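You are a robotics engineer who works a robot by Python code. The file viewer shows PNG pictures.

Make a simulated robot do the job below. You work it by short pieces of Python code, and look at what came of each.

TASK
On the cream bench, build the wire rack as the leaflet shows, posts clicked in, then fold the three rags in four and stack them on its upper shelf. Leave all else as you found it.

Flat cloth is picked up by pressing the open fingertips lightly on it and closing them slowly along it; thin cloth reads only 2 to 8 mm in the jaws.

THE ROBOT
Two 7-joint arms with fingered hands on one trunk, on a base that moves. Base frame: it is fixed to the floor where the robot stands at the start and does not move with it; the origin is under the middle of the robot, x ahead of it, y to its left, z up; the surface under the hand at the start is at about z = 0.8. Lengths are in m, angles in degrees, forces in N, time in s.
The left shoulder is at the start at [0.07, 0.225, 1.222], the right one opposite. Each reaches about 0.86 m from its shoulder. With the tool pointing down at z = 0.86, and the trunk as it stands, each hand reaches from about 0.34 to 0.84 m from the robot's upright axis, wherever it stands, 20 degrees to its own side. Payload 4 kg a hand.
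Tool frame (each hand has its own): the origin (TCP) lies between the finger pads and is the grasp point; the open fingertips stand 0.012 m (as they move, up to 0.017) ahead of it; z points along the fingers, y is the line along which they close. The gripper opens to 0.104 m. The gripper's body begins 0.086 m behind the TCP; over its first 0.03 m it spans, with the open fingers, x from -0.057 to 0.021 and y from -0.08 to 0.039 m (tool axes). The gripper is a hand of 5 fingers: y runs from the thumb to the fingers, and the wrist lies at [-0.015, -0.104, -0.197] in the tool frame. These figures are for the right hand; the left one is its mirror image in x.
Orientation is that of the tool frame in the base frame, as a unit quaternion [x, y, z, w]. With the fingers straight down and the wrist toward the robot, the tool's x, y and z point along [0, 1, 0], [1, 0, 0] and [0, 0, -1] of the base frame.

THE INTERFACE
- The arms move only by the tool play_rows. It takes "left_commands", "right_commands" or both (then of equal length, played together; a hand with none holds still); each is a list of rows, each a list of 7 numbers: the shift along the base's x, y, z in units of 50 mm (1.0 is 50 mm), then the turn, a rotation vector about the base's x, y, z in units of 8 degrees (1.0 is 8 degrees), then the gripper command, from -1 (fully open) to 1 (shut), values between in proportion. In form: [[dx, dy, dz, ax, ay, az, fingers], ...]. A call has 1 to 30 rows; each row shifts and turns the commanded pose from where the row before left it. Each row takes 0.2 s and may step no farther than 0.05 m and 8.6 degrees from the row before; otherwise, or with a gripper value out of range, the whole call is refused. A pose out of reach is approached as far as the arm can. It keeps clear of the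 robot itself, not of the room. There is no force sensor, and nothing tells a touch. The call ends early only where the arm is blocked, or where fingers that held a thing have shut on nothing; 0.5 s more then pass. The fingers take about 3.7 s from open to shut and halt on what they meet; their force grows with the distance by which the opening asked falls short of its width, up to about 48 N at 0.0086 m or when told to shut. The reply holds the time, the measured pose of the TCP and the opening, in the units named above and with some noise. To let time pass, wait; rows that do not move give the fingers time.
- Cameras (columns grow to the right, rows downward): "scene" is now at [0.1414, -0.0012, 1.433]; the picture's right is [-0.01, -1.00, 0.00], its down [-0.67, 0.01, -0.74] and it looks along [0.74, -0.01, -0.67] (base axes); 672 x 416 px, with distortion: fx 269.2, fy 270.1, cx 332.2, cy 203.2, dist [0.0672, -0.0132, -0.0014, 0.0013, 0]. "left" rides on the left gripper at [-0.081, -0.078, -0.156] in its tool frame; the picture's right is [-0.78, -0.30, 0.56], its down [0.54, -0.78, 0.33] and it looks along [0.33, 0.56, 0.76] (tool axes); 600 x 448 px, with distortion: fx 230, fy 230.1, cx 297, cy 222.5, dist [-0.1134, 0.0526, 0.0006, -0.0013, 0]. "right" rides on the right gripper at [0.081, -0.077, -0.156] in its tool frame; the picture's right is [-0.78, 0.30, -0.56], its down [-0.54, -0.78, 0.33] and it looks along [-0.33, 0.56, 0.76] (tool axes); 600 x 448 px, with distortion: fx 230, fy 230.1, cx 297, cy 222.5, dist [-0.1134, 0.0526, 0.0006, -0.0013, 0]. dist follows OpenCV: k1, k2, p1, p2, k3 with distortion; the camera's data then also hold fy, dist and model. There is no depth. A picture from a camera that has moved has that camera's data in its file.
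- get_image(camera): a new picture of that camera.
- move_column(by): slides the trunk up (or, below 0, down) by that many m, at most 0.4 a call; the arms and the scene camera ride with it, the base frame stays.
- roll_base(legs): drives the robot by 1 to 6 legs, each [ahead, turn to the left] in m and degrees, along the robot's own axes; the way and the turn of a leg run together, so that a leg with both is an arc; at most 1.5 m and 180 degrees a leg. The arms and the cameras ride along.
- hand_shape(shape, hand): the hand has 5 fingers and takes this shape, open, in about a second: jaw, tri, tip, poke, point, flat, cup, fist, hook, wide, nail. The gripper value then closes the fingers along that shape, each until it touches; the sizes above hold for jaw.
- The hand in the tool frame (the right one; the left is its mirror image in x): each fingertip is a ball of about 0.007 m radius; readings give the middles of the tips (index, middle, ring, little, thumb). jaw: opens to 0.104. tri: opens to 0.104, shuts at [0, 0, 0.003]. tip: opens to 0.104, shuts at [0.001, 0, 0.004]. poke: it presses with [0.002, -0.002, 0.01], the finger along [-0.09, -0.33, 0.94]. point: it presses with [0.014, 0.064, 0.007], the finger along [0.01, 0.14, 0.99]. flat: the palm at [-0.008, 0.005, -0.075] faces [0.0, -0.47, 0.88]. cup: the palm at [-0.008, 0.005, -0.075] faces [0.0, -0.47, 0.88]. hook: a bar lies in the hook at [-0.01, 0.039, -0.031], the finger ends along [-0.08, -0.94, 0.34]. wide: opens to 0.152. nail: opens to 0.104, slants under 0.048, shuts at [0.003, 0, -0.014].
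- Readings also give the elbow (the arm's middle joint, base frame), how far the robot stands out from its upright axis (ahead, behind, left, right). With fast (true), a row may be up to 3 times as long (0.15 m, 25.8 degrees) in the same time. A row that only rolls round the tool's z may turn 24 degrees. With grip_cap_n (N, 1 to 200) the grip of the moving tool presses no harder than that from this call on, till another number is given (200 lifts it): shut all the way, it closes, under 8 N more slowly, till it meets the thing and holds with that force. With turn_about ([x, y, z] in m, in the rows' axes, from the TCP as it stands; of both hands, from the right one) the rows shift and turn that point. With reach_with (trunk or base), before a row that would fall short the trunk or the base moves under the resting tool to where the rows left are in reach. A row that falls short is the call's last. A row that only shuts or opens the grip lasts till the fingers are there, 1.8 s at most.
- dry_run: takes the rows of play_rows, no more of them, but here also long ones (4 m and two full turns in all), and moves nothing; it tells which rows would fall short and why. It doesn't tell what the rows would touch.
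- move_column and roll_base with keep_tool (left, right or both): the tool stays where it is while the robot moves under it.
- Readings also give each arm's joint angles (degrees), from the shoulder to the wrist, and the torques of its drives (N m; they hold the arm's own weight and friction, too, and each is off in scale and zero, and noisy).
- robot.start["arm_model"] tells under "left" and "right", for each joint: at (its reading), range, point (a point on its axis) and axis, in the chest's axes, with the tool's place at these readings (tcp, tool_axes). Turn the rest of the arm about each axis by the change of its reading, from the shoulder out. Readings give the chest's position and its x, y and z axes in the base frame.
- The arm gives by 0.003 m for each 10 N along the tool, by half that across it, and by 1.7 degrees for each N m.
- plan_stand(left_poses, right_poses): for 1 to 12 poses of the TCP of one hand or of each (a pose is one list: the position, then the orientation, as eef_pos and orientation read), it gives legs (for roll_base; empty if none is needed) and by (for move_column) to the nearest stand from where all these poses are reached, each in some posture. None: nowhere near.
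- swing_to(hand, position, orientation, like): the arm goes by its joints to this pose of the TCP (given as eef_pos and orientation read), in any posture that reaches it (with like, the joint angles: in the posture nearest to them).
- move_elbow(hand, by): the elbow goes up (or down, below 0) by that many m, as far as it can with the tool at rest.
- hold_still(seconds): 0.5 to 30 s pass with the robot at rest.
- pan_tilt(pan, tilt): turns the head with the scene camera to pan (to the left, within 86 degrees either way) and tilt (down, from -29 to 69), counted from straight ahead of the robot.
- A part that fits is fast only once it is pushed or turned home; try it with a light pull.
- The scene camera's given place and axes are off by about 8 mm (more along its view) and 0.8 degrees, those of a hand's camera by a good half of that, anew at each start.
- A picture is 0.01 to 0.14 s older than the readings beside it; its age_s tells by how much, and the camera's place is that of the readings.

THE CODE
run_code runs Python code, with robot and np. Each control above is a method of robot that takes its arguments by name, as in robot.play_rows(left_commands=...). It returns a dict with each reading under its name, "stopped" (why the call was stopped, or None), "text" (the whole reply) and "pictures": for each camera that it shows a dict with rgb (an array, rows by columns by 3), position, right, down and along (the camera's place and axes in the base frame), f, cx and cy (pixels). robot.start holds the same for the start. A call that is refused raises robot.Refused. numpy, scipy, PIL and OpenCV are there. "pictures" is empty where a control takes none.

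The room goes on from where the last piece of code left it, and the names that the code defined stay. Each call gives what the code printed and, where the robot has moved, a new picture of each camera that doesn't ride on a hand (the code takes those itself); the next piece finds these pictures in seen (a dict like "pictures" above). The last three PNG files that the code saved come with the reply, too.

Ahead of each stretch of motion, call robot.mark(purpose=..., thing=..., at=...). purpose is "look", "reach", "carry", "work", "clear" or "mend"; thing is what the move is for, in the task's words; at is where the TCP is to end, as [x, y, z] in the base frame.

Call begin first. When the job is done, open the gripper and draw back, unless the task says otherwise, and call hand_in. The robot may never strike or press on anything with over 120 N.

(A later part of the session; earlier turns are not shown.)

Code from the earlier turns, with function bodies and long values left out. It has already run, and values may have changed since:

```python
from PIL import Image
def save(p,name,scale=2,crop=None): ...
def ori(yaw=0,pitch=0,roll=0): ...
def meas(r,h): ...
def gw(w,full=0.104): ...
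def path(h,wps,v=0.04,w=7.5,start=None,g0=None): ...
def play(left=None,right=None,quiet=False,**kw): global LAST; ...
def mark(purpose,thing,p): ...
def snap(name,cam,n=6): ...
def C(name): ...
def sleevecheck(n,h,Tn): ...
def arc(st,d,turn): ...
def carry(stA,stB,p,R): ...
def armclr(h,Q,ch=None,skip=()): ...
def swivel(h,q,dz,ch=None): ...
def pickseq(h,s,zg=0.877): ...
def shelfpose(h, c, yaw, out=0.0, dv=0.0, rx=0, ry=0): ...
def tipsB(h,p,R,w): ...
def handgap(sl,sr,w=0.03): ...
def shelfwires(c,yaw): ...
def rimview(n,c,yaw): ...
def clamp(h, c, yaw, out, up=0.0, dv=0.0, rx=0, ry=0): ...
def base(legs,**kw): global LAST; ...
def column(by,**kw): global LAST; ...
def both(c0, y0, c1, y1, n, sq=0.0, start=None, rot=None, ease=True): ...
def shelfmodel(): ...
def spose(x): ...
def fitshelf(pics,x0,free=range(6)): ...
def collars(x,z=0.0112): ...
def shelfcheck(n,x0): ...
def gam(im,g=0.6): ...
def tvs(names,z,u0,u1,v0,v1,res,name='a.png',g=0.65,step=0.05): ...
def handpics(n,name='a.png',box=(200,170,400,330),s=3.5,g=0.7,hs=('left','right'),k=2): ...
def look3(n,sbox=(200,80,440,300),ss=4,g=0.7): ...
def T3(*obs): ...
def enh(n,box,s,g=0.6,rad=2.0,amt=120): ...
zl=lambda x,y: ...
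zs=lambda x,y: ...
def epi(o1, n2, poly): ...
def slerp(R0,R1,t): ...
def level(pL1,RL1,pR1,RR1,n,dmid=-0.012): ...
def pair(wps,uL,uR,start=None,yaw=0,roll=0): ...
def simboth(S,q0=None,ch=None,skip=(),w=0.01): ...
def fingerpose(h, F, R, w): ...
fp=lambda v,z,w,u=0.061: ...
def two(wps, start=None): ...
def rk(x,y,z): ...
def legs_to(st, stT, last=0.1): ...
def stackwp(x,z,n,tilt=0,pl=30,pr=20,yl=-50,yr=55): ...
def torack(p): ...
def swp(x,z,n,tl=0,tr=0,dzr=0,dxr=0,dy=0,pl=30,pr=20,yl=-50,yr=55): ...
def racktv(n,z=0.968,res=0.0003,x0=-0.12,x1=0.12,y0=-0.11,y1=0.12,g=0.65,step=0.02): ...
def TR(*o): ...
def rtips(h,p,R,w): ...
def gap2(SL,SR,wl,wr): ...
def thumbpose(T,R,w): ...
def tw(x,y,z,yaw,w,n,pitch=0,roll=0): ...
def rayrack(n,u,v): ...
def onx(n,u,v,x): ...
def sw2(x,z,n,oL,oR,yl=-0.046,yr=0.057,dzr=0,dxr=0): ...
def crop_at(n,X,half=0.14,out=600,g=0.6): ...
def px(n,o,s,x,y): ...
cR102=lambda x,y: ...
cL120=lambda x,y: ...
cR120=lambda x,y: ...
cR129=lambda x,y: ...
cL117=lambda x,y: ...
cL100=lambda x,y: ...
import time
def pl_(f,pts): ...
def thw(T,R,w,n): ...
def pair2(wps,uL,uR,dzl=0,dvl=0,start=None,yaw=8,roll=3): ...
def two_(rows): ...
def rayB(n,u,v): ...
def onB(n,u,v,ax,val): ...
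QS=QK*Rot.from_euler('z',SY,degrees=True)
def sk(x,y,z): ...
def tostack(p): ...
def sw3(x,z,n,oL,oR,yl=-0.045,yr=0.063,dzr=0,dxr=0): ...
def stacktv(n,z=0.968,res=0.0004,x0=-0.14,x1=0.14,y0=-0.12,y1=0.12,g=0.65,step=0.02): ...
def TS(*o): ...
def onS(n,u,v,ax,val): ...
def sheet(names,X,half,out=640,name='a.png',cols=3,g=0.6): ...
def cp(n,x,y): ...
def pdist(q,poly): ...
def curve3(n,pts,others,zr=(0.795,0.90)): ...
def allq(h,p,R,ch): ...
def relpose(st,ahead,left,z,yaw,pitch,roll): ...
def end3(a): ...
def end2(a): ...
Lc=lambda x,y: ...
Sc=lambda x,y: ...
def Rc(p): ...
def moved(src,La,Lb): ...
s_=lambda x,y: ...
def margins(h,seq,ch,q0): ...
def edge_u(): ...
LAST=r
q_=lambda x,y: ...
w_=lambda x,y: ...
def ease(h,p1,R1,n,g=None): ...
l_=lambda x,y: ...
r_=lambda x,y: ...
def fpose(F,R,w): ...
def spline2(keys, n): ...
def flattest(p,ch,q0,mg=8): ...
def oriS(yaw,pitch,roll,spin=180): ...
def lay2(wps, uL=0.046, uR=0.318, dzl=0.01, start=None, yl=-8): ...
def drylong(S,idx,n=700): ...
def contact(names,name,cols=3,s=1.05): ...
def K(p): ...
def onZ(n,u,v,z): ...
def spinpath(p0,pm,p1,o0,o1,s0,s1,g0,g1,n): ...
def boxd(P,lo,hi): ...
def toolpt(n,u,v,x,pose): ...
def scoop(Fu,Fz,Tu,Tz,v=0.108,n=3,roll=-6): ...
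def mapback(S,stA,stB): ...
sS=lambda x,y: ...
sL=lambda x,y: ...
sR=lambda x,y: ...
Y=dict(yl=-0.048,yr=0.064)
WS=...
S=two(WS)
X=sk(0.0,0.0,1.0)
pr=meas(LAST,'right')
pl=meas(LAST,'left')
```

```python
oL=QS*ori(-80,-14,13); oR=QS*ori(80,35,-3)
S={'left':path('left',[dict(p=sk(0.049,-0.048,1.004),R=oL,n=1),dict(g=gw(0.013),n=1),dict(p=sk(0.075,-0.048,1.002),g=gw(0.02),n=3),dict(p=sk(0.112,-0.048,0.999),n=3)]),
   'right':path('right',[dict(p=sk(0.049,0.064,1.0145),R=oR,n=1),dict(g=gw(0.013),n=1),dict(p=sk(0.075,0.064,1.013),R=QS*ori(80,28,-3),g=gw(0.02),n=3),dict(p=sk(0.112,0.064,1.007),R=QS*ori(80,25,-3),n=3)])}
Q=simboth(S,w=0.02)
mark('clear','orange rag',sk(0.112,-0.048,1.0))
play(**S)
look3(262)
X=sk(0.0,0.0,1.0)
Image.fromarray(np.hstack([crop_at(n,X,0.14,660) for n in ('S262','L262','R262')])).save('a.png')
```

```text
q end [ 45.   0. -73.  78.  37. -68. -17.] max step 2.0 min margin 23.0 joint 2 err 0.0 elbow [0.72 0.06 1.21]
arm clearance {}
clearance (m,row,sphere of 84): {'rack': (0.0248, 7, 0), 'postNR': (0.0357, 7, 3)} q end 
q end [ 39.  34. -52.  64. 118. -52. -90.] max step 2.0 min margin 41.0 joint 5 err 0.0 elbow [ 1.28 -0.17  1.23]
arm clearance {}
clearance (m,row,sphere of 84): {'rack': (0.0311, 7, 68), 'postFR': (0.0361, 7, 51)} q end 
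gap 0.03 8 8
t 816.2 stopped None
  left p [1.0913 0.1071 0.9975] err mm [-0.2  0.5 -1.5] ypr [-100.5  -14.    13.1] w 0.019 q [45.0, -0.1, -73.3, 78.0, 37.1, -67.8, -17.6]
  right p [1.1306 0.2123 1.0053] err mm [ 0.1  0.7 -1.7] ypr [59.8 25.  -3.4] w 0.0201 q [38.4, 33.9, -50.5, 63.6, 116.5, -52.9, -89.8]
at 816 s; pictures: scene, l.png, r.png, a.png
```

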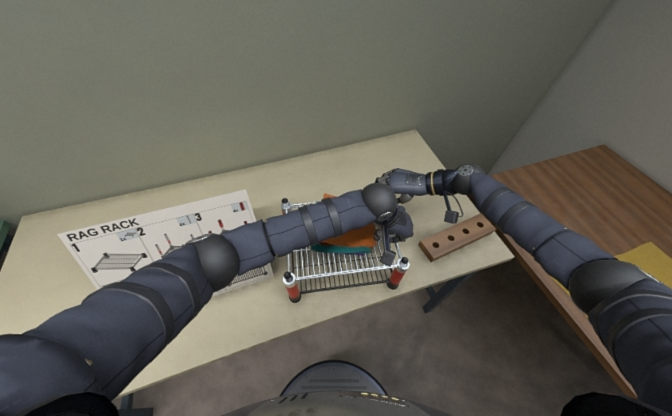

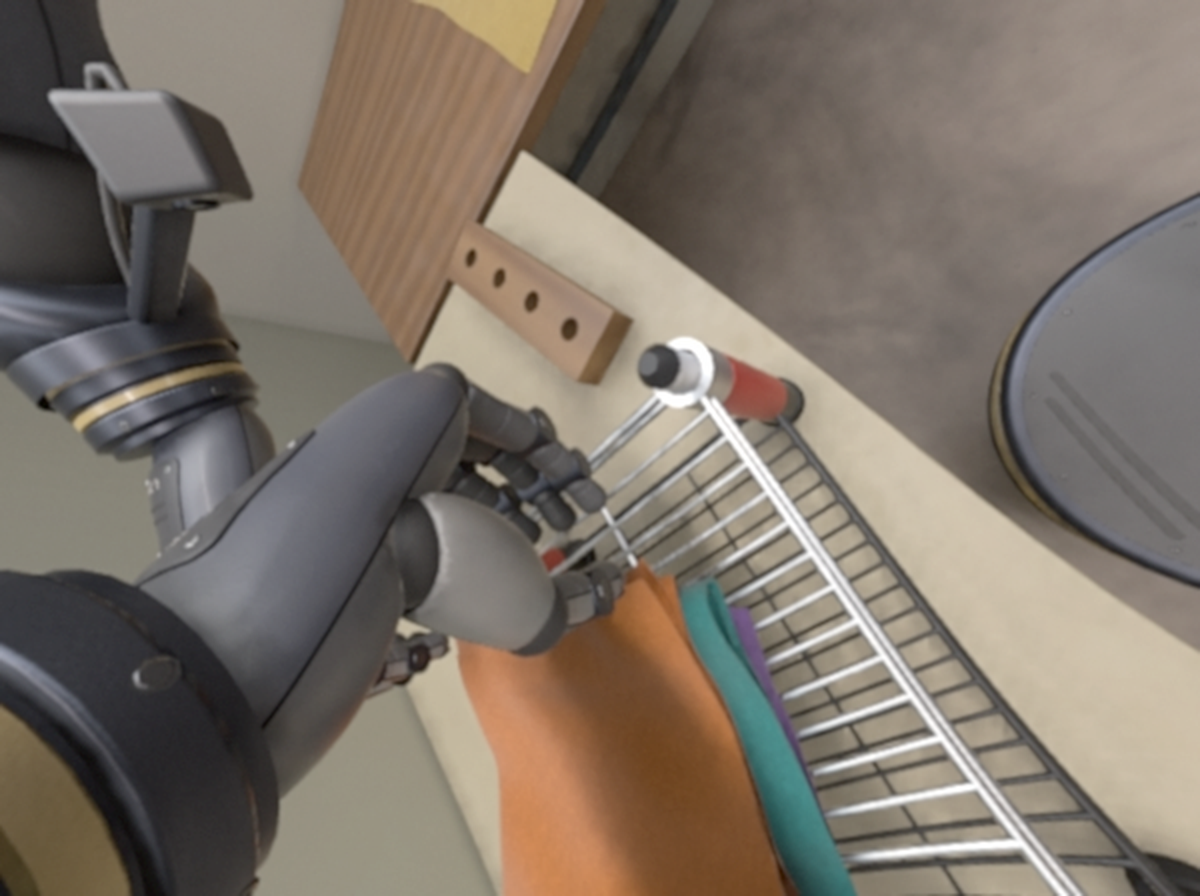

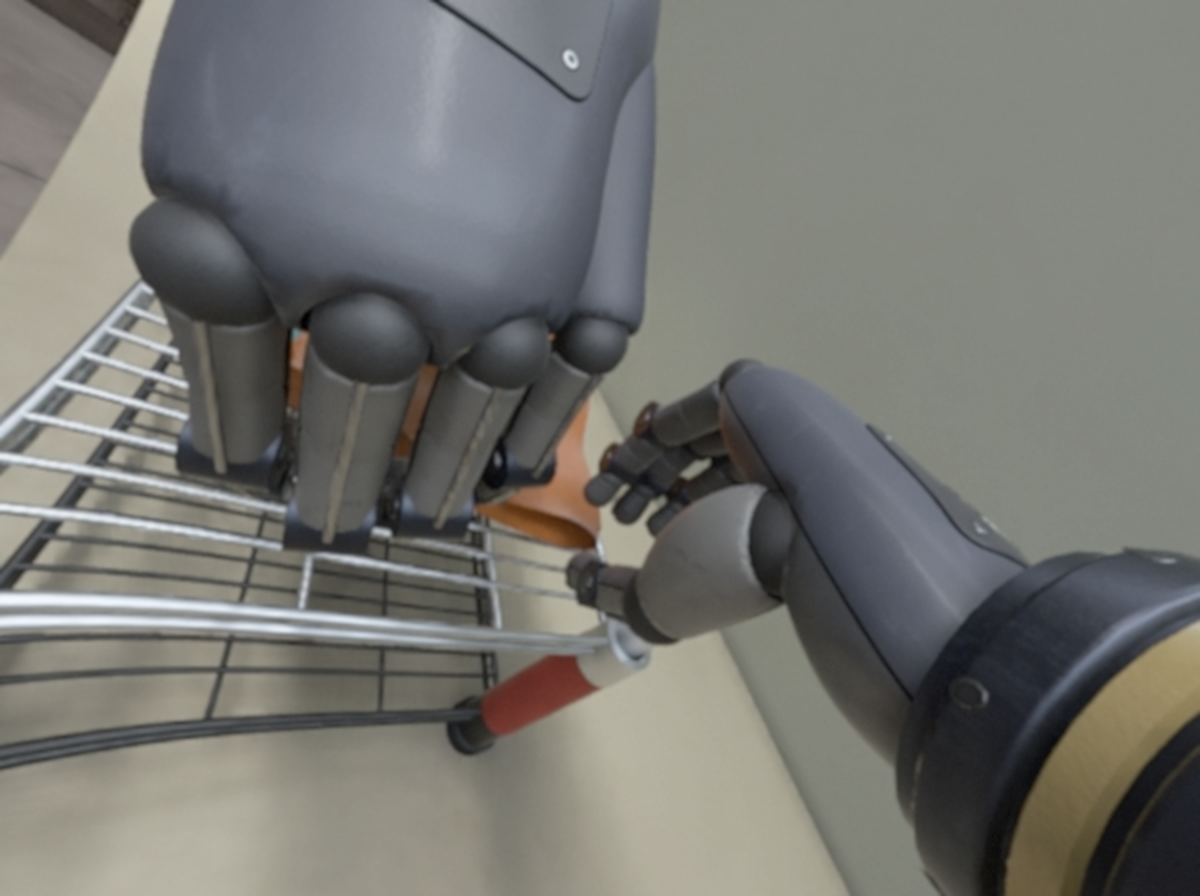

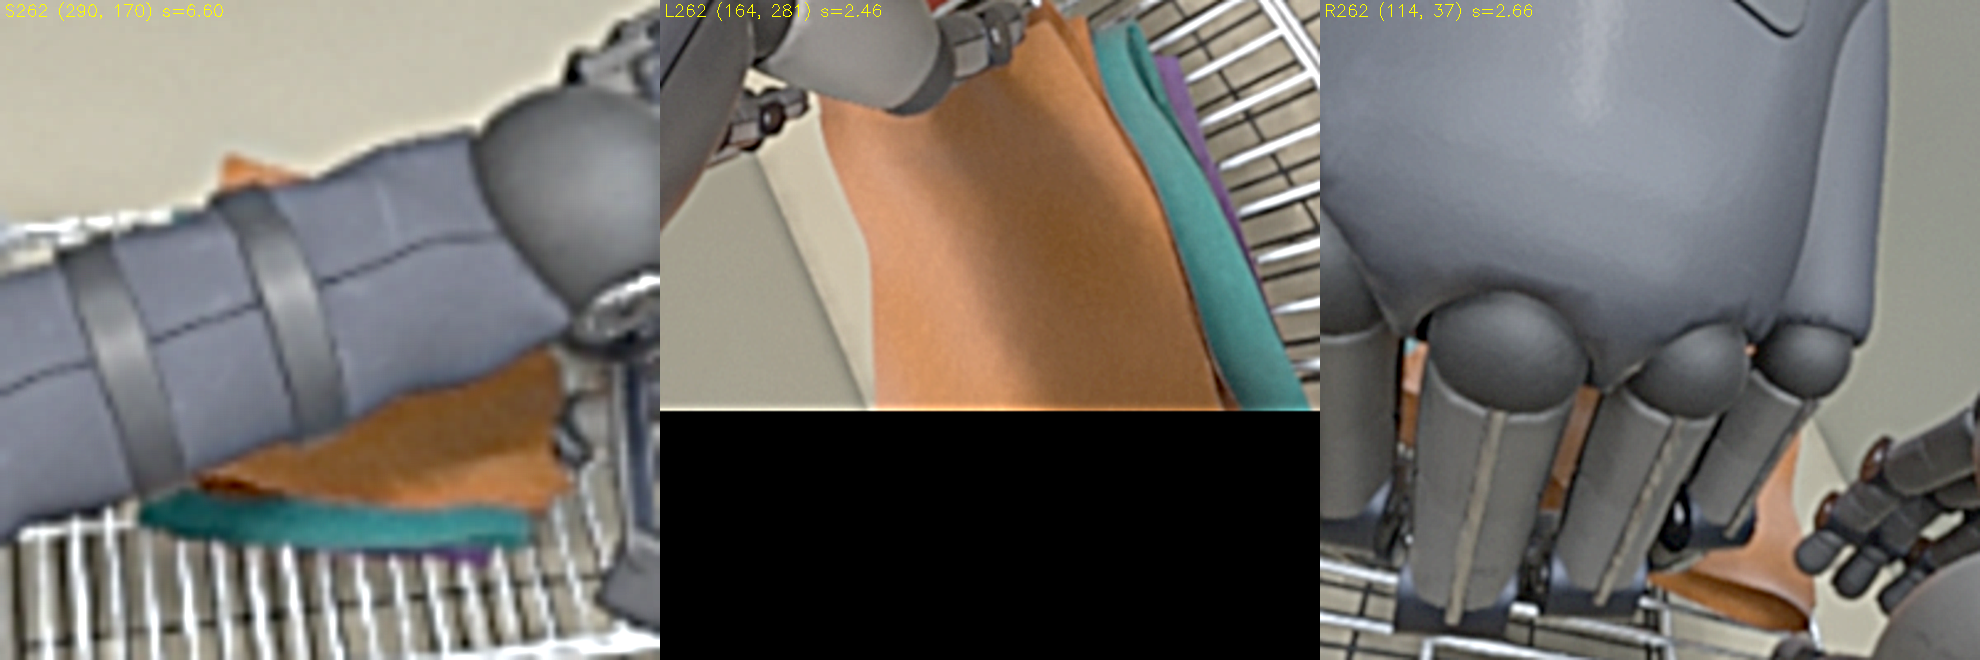

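```python
S={'left':path('left',[dict(p=sk(0.115,-0.065,1.05),R=QS*ori(-76,-8,12),g=gw(0.03),n=2),dict(p=sk(0.02,-0.16,1.11),R=QS*ori(-55,15,8),g=gw(0.06),n=5),dict(p=sk(-0.14,-0.20,1.12),R=QS*ori(-35,35,4),g=-1,n=6)]),
   'right':path('right',[dict(p=sk(0.135,0.066,1.055),R=QS*ori(78,25,-3),g=gw(0.03),n=2),dict(p=sk(0.22,0.0,1.10),R=QS*ori(62,30,-2),g=gw(0.06),n=5),dict(p=sk(0.26,-0.13,1.11),R=QS*ori(45,35,0),g=-1,n=6)])}
Q=simboth(S,w=0.06); print(min(gap2(S['left'],S['right'],0.05,0.05)))
print(drylong(S,list(range(len(S['left']))),30))
```

```text
q end [-37.  51. -20. 143. -21. -21.  43.] max step 14.0 min margin 0.0 joint 4 err 0.0002 elbow [ 0.36 -0.19  1.26]
arm clearance {}
clearance (m,row,sphere of 84): {'postNR': (0.0388, 0, 0)} q end 
q end [-49.  61.  15. 122. 143. -19. -97.] max step 15.0 min margin 17.0 joint 1 err 0.0 elbow [ 1.31 -0.49  1.33]
arm clearance {}
clearance (m,row,sphere of 84): {} q end 
gap 0.036 13 13
(0.038, 55, 74)
every row is in reach
left fin
at 816 s; pictures: scene
```

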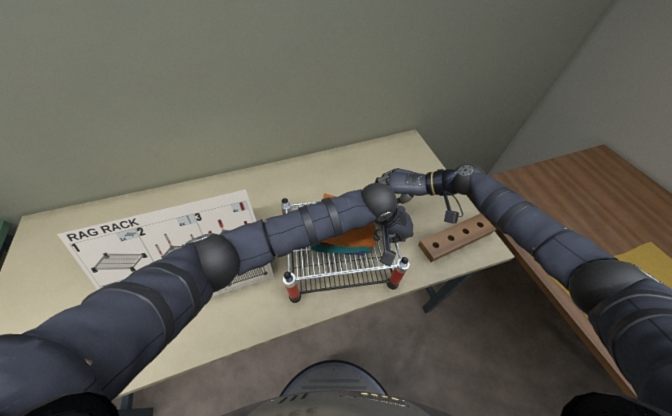

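```python
S={'left':path('left',[dict(p=sk(0.115,-0.062,1.05),R=QS*ori(-77,-10,12),g=gw(0.03),n=2),dict(p=sk(0.0,-0.11,1.11),R=QS*ori(-62,2,10),g=gw(0.06),n=4),dict(p=sk(-0.19,-0.12,1.11),R=QS*ori(-45,15,8),g=-1,n=7)]),
   'right':path('right',[dict(p=sk(0.135,0.066,1.055),R=QS*ori(78,25,-3),g=gw(0.03),n=2),dict(p=sk(0.20,0.03,1.09),R=QS*ori(66,22,-2),g=gw(0.06),n=4),dict(p=sk(0.26,-0.04,1.10),R=QS*ori(50,18,0),g=-1,n=7)])}
Q=simboth(S,w=0.07); print(min(gap2(S['left'],S['right'],0.05,0.05)))
t=drylong(S,list(range(len(S['left']))),30); print(t)
if t.startswith('every'):
    mark('clear','orange rag',S['left'][-1][0])
    play(**S)
    snap('S263','scene',8); snap('L263','left',5); snap('R263','right',5)
    X=sk(0.0,0.0,0.985)
    Image.fromarray(np.hstack([crop_at(n,X,0.14,660) for n in ('S263','L263','R263')])).save('a.png')
    Image.fromarray(np.hstack([stacktv('S263',0.992),stacktv('L263',0.992)])).save('b.png')
```

```text
q end [  8.  67. -39. 135.  32. -38.  17.] max step 10.0 min margin 9.0 joint 4 err 0.0 elbow [ 0.36 -0.03  1.3 ]
arm clearance {}
clearance (m,row,sphere of 84): {'postNR': (0.0384, 0, 0)} q end 
q end [ 25.  79. -52. 111. 109. -20. -47.] max step 6.0 min margin 33.0 joint 4 err 0.0 elbow [ 1.38 -0.35  1.37]
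arm clearance {}
clearance (m,row,sphere of 84): {} q end 
gap 0.034 13 13
(0.036, 55, 74)
every row is in reach
left fin
t 819.9 stopped None
  left p [0.7825 0.1451 1.1086] err mm [-0.9  0.8 -1.4] ypr [-65.6  14.9   8. ] w 0.0969 q [8.9, 67.3, -40.1, 134.5, 31.6, -36.7, 17.6]
  right p [1.2329 0.0634 1.0995] err mm [-0.1  0.9 -0.5] ypr [29.8 18.1 -0.2] w 0.1011 q [23.7, 78.2, -51.2, 110.9, 109.6, -19.6, -47.9]
at 823 s; pictures: scene, a.png, b.png
```

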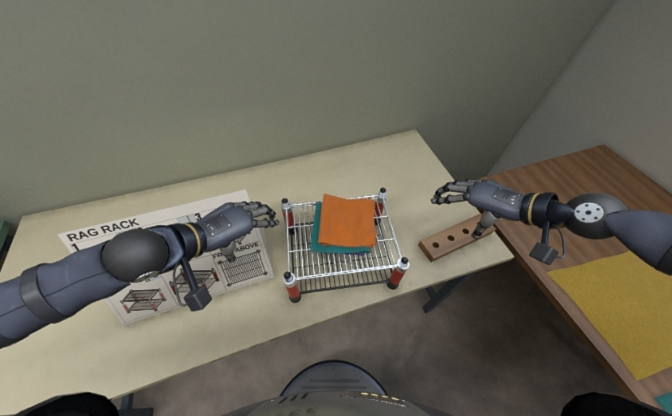

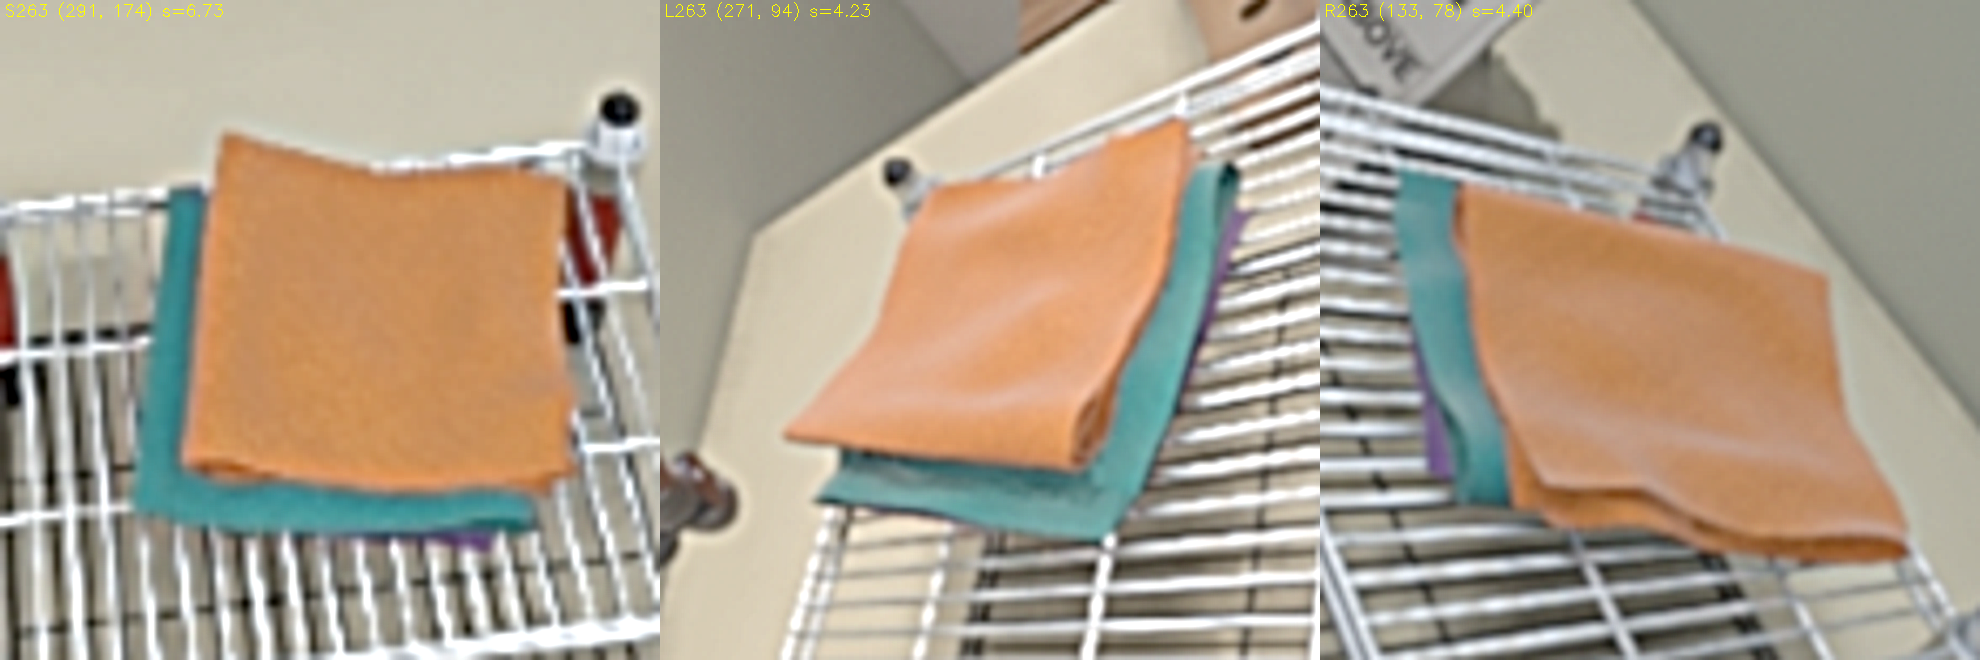

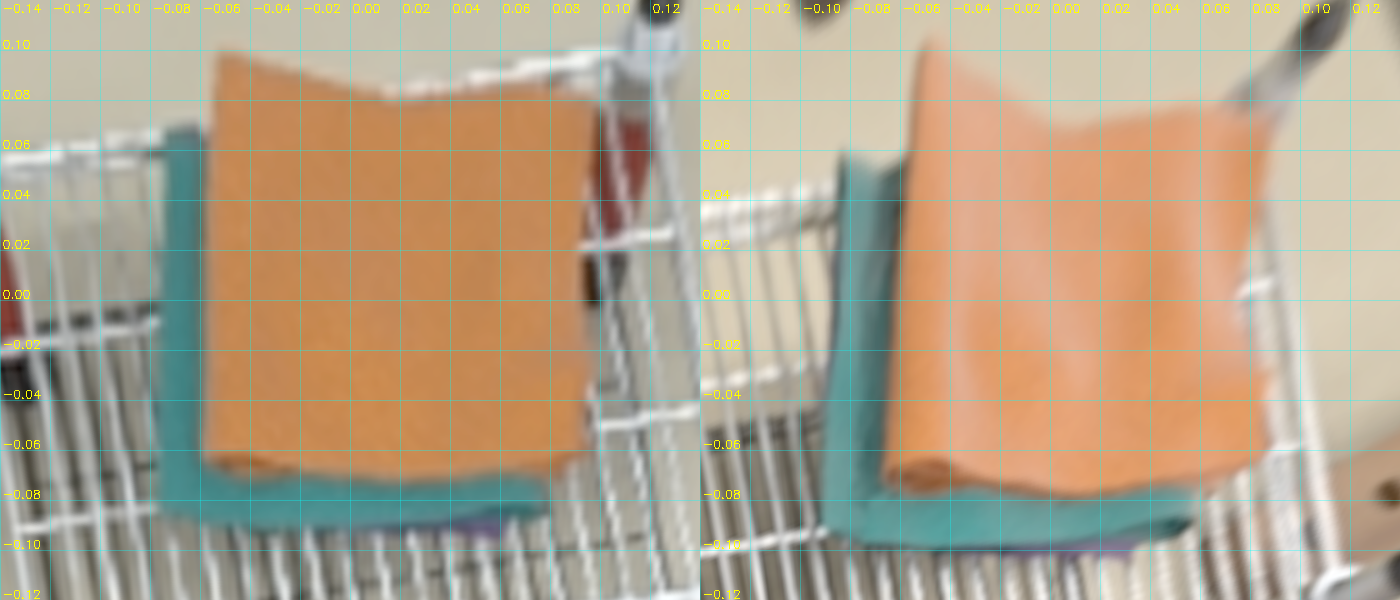

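```python
sS=lambda x,y:('S263',291+x/6.73,174+y/6.73); sL=lambda x,y:('L263',271+(x-660)/4.23,94+y/4.23); sR=lambda x,y:('R263',133+(x-1320)/4.40,78+y/4.40)
print('top near right',TS(sS(575,472),sL(1185,120),sR(1541,484)))
print('foot near right',TS(sS(548,494),sL(1200,152),sR(1512,506)))
print('far right',TS(sS(567,182),sL(925,187),sR(1907,545)))
print('far left',TS(sS(227,132),sL(783,436),sR(1827,278)))
print('near left',TS(sS(185,465),sL(1078,468),sR(1460,187)))
for n,f in (('S263','s.png'),('L263','l.png'),('R263','r.png')): save(gam(C(n)['rgb'],0.7),f,2.5)
```

```text
top near right (array([ 0.0917, -0.0611,  0.9893]), [[-1.8, 0.1], [0.2, -2.2], [0.5, 2.1]])
foot near right (array([ 0.0856, -0.0631,  0.9742]), [[-0.8, -0.1], [1.0, -0.9], [1.1, 0.5]])
far right (array([0.0981, 0.0835, 0.9856]), [[-1.0, -0.5], [1.1, -0.8], [0.3, 0.4]])
far left (array([-0.0518,  0.0958,  0.9957]), [[-0.8, -0.2], [0.0, -1.0], [-0.3, 0.7]])
near left (array([-0.0594, -0.0612,  0.9824]), [[-0.8, 0.0], [-1.1, -1.4], [-1.0, 1.1]])
at 823 s; pictures: s.png, l.png, r.png
```

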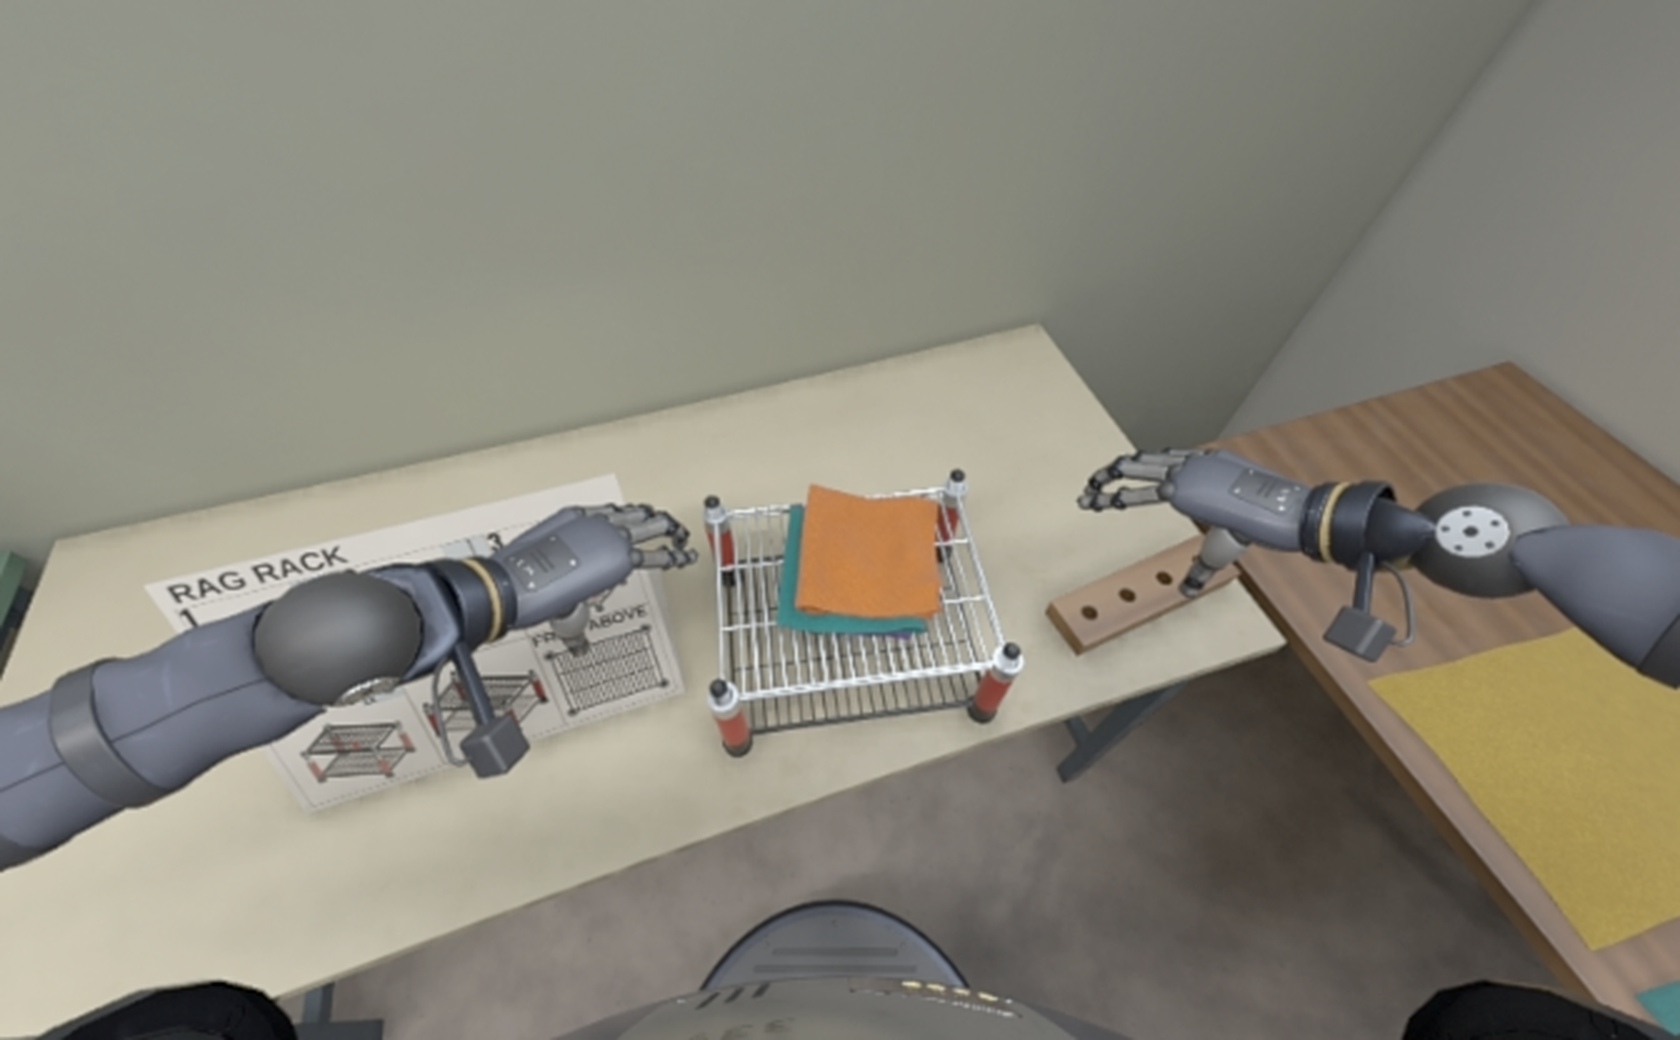

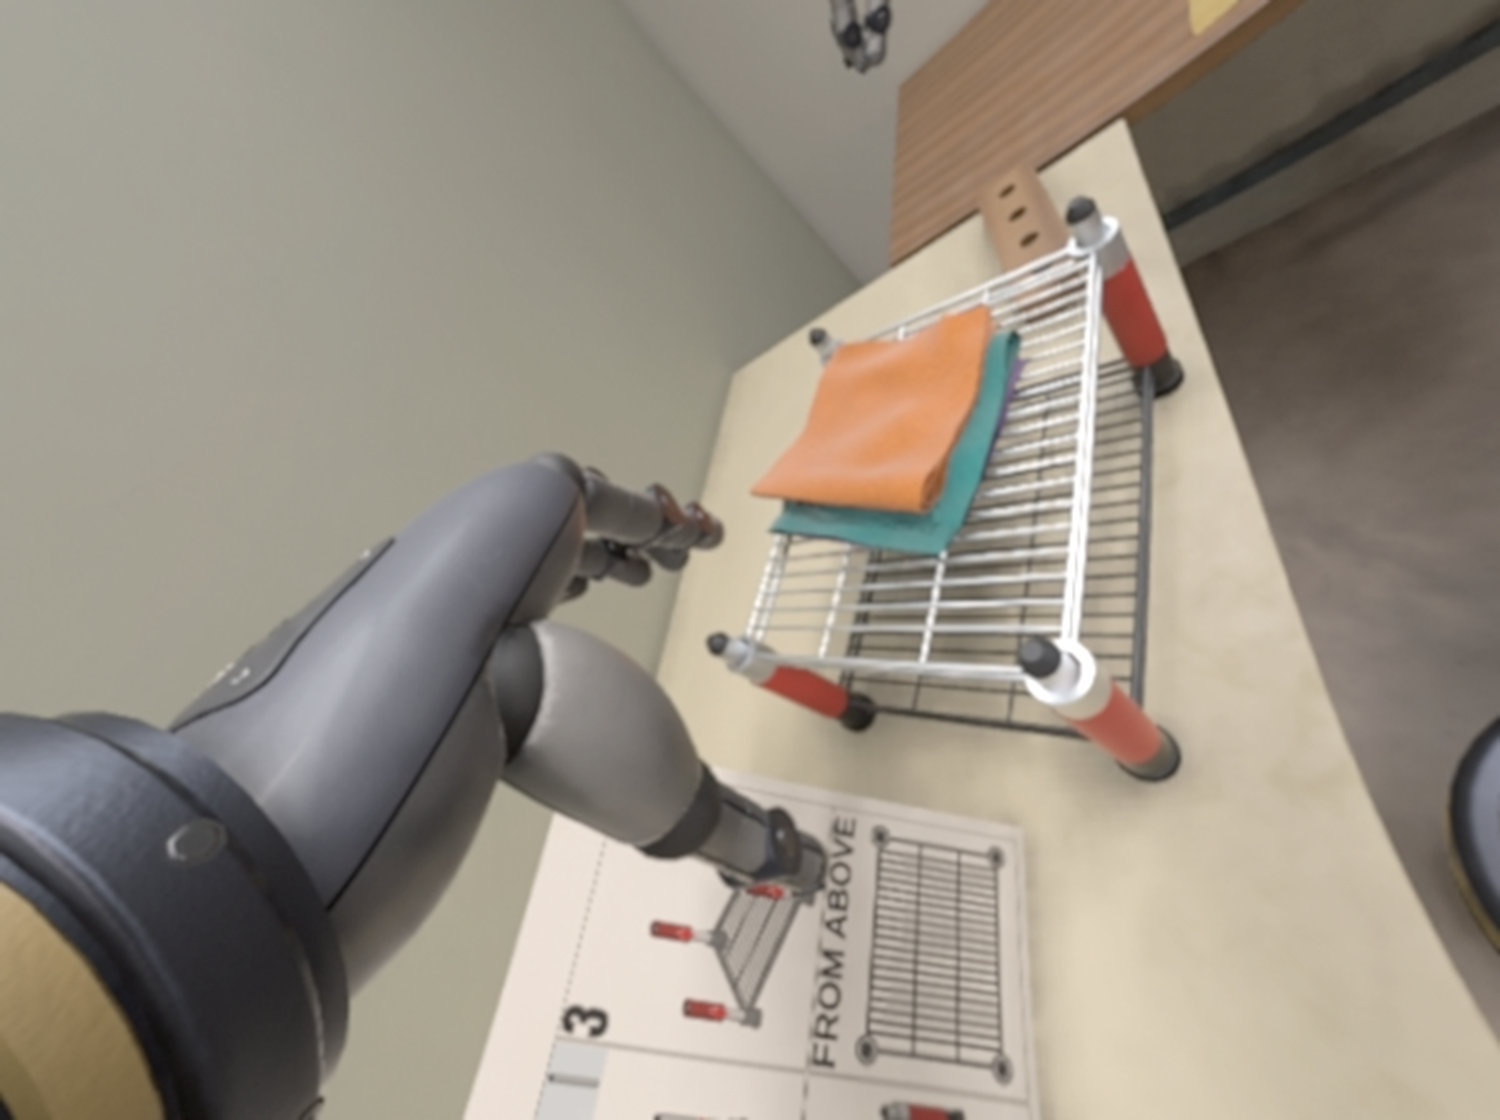

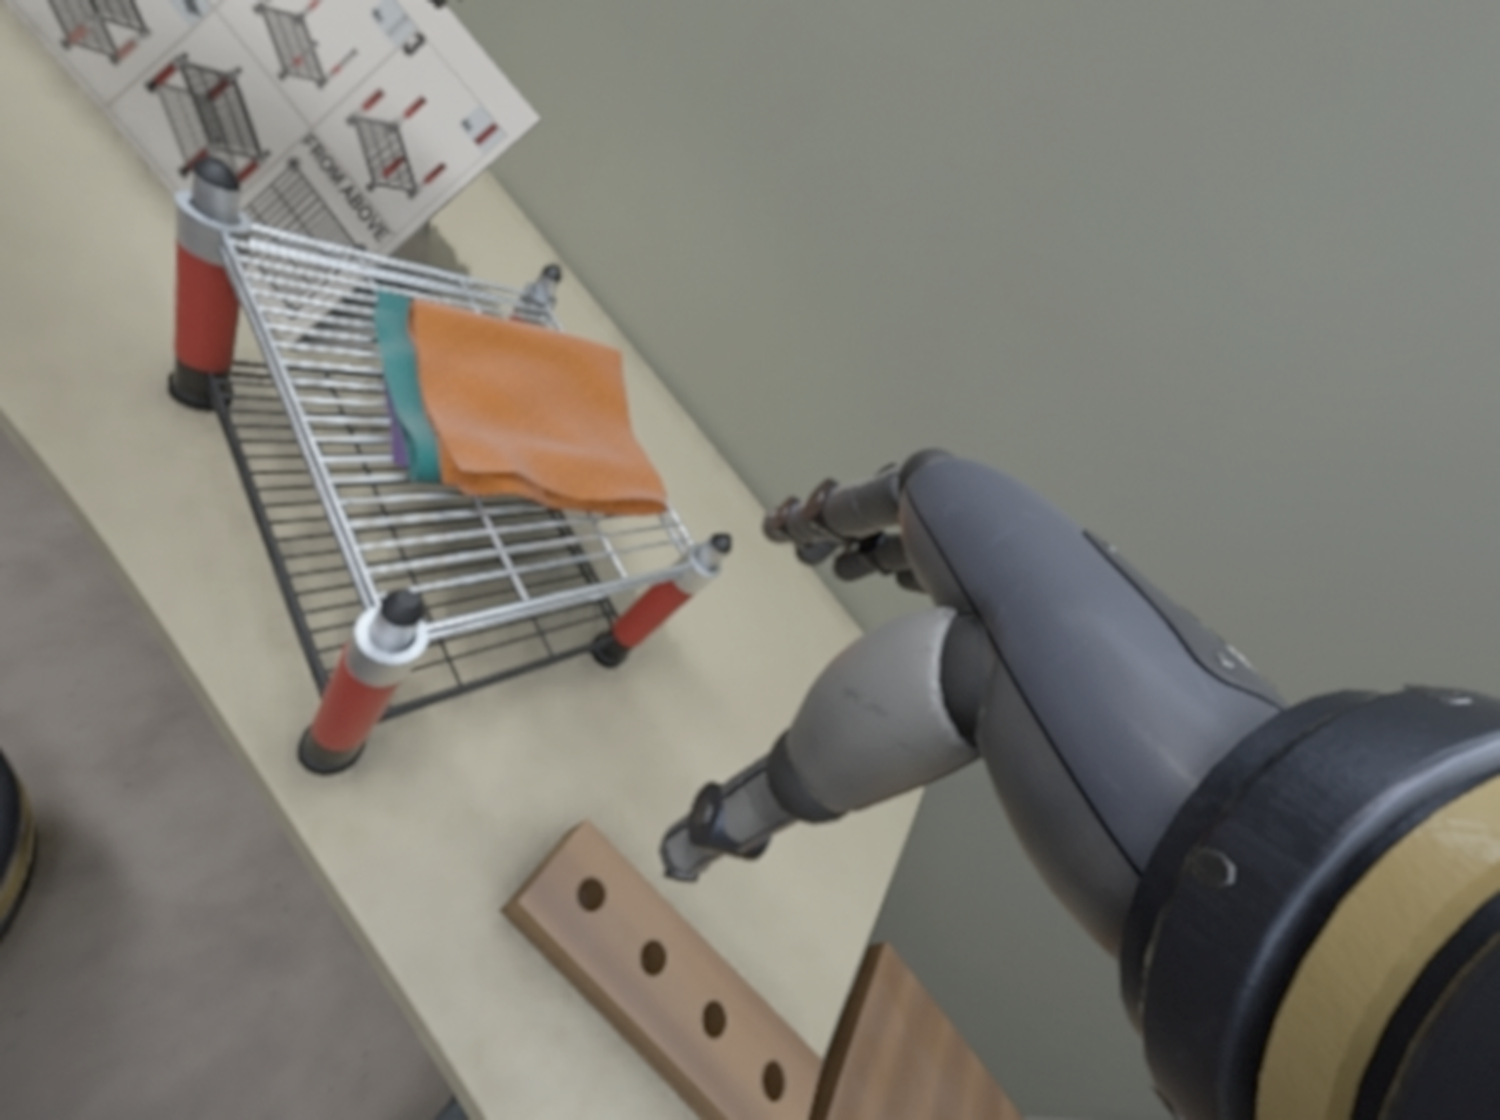

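Request:
hand_in()

```text
Handed in.
```

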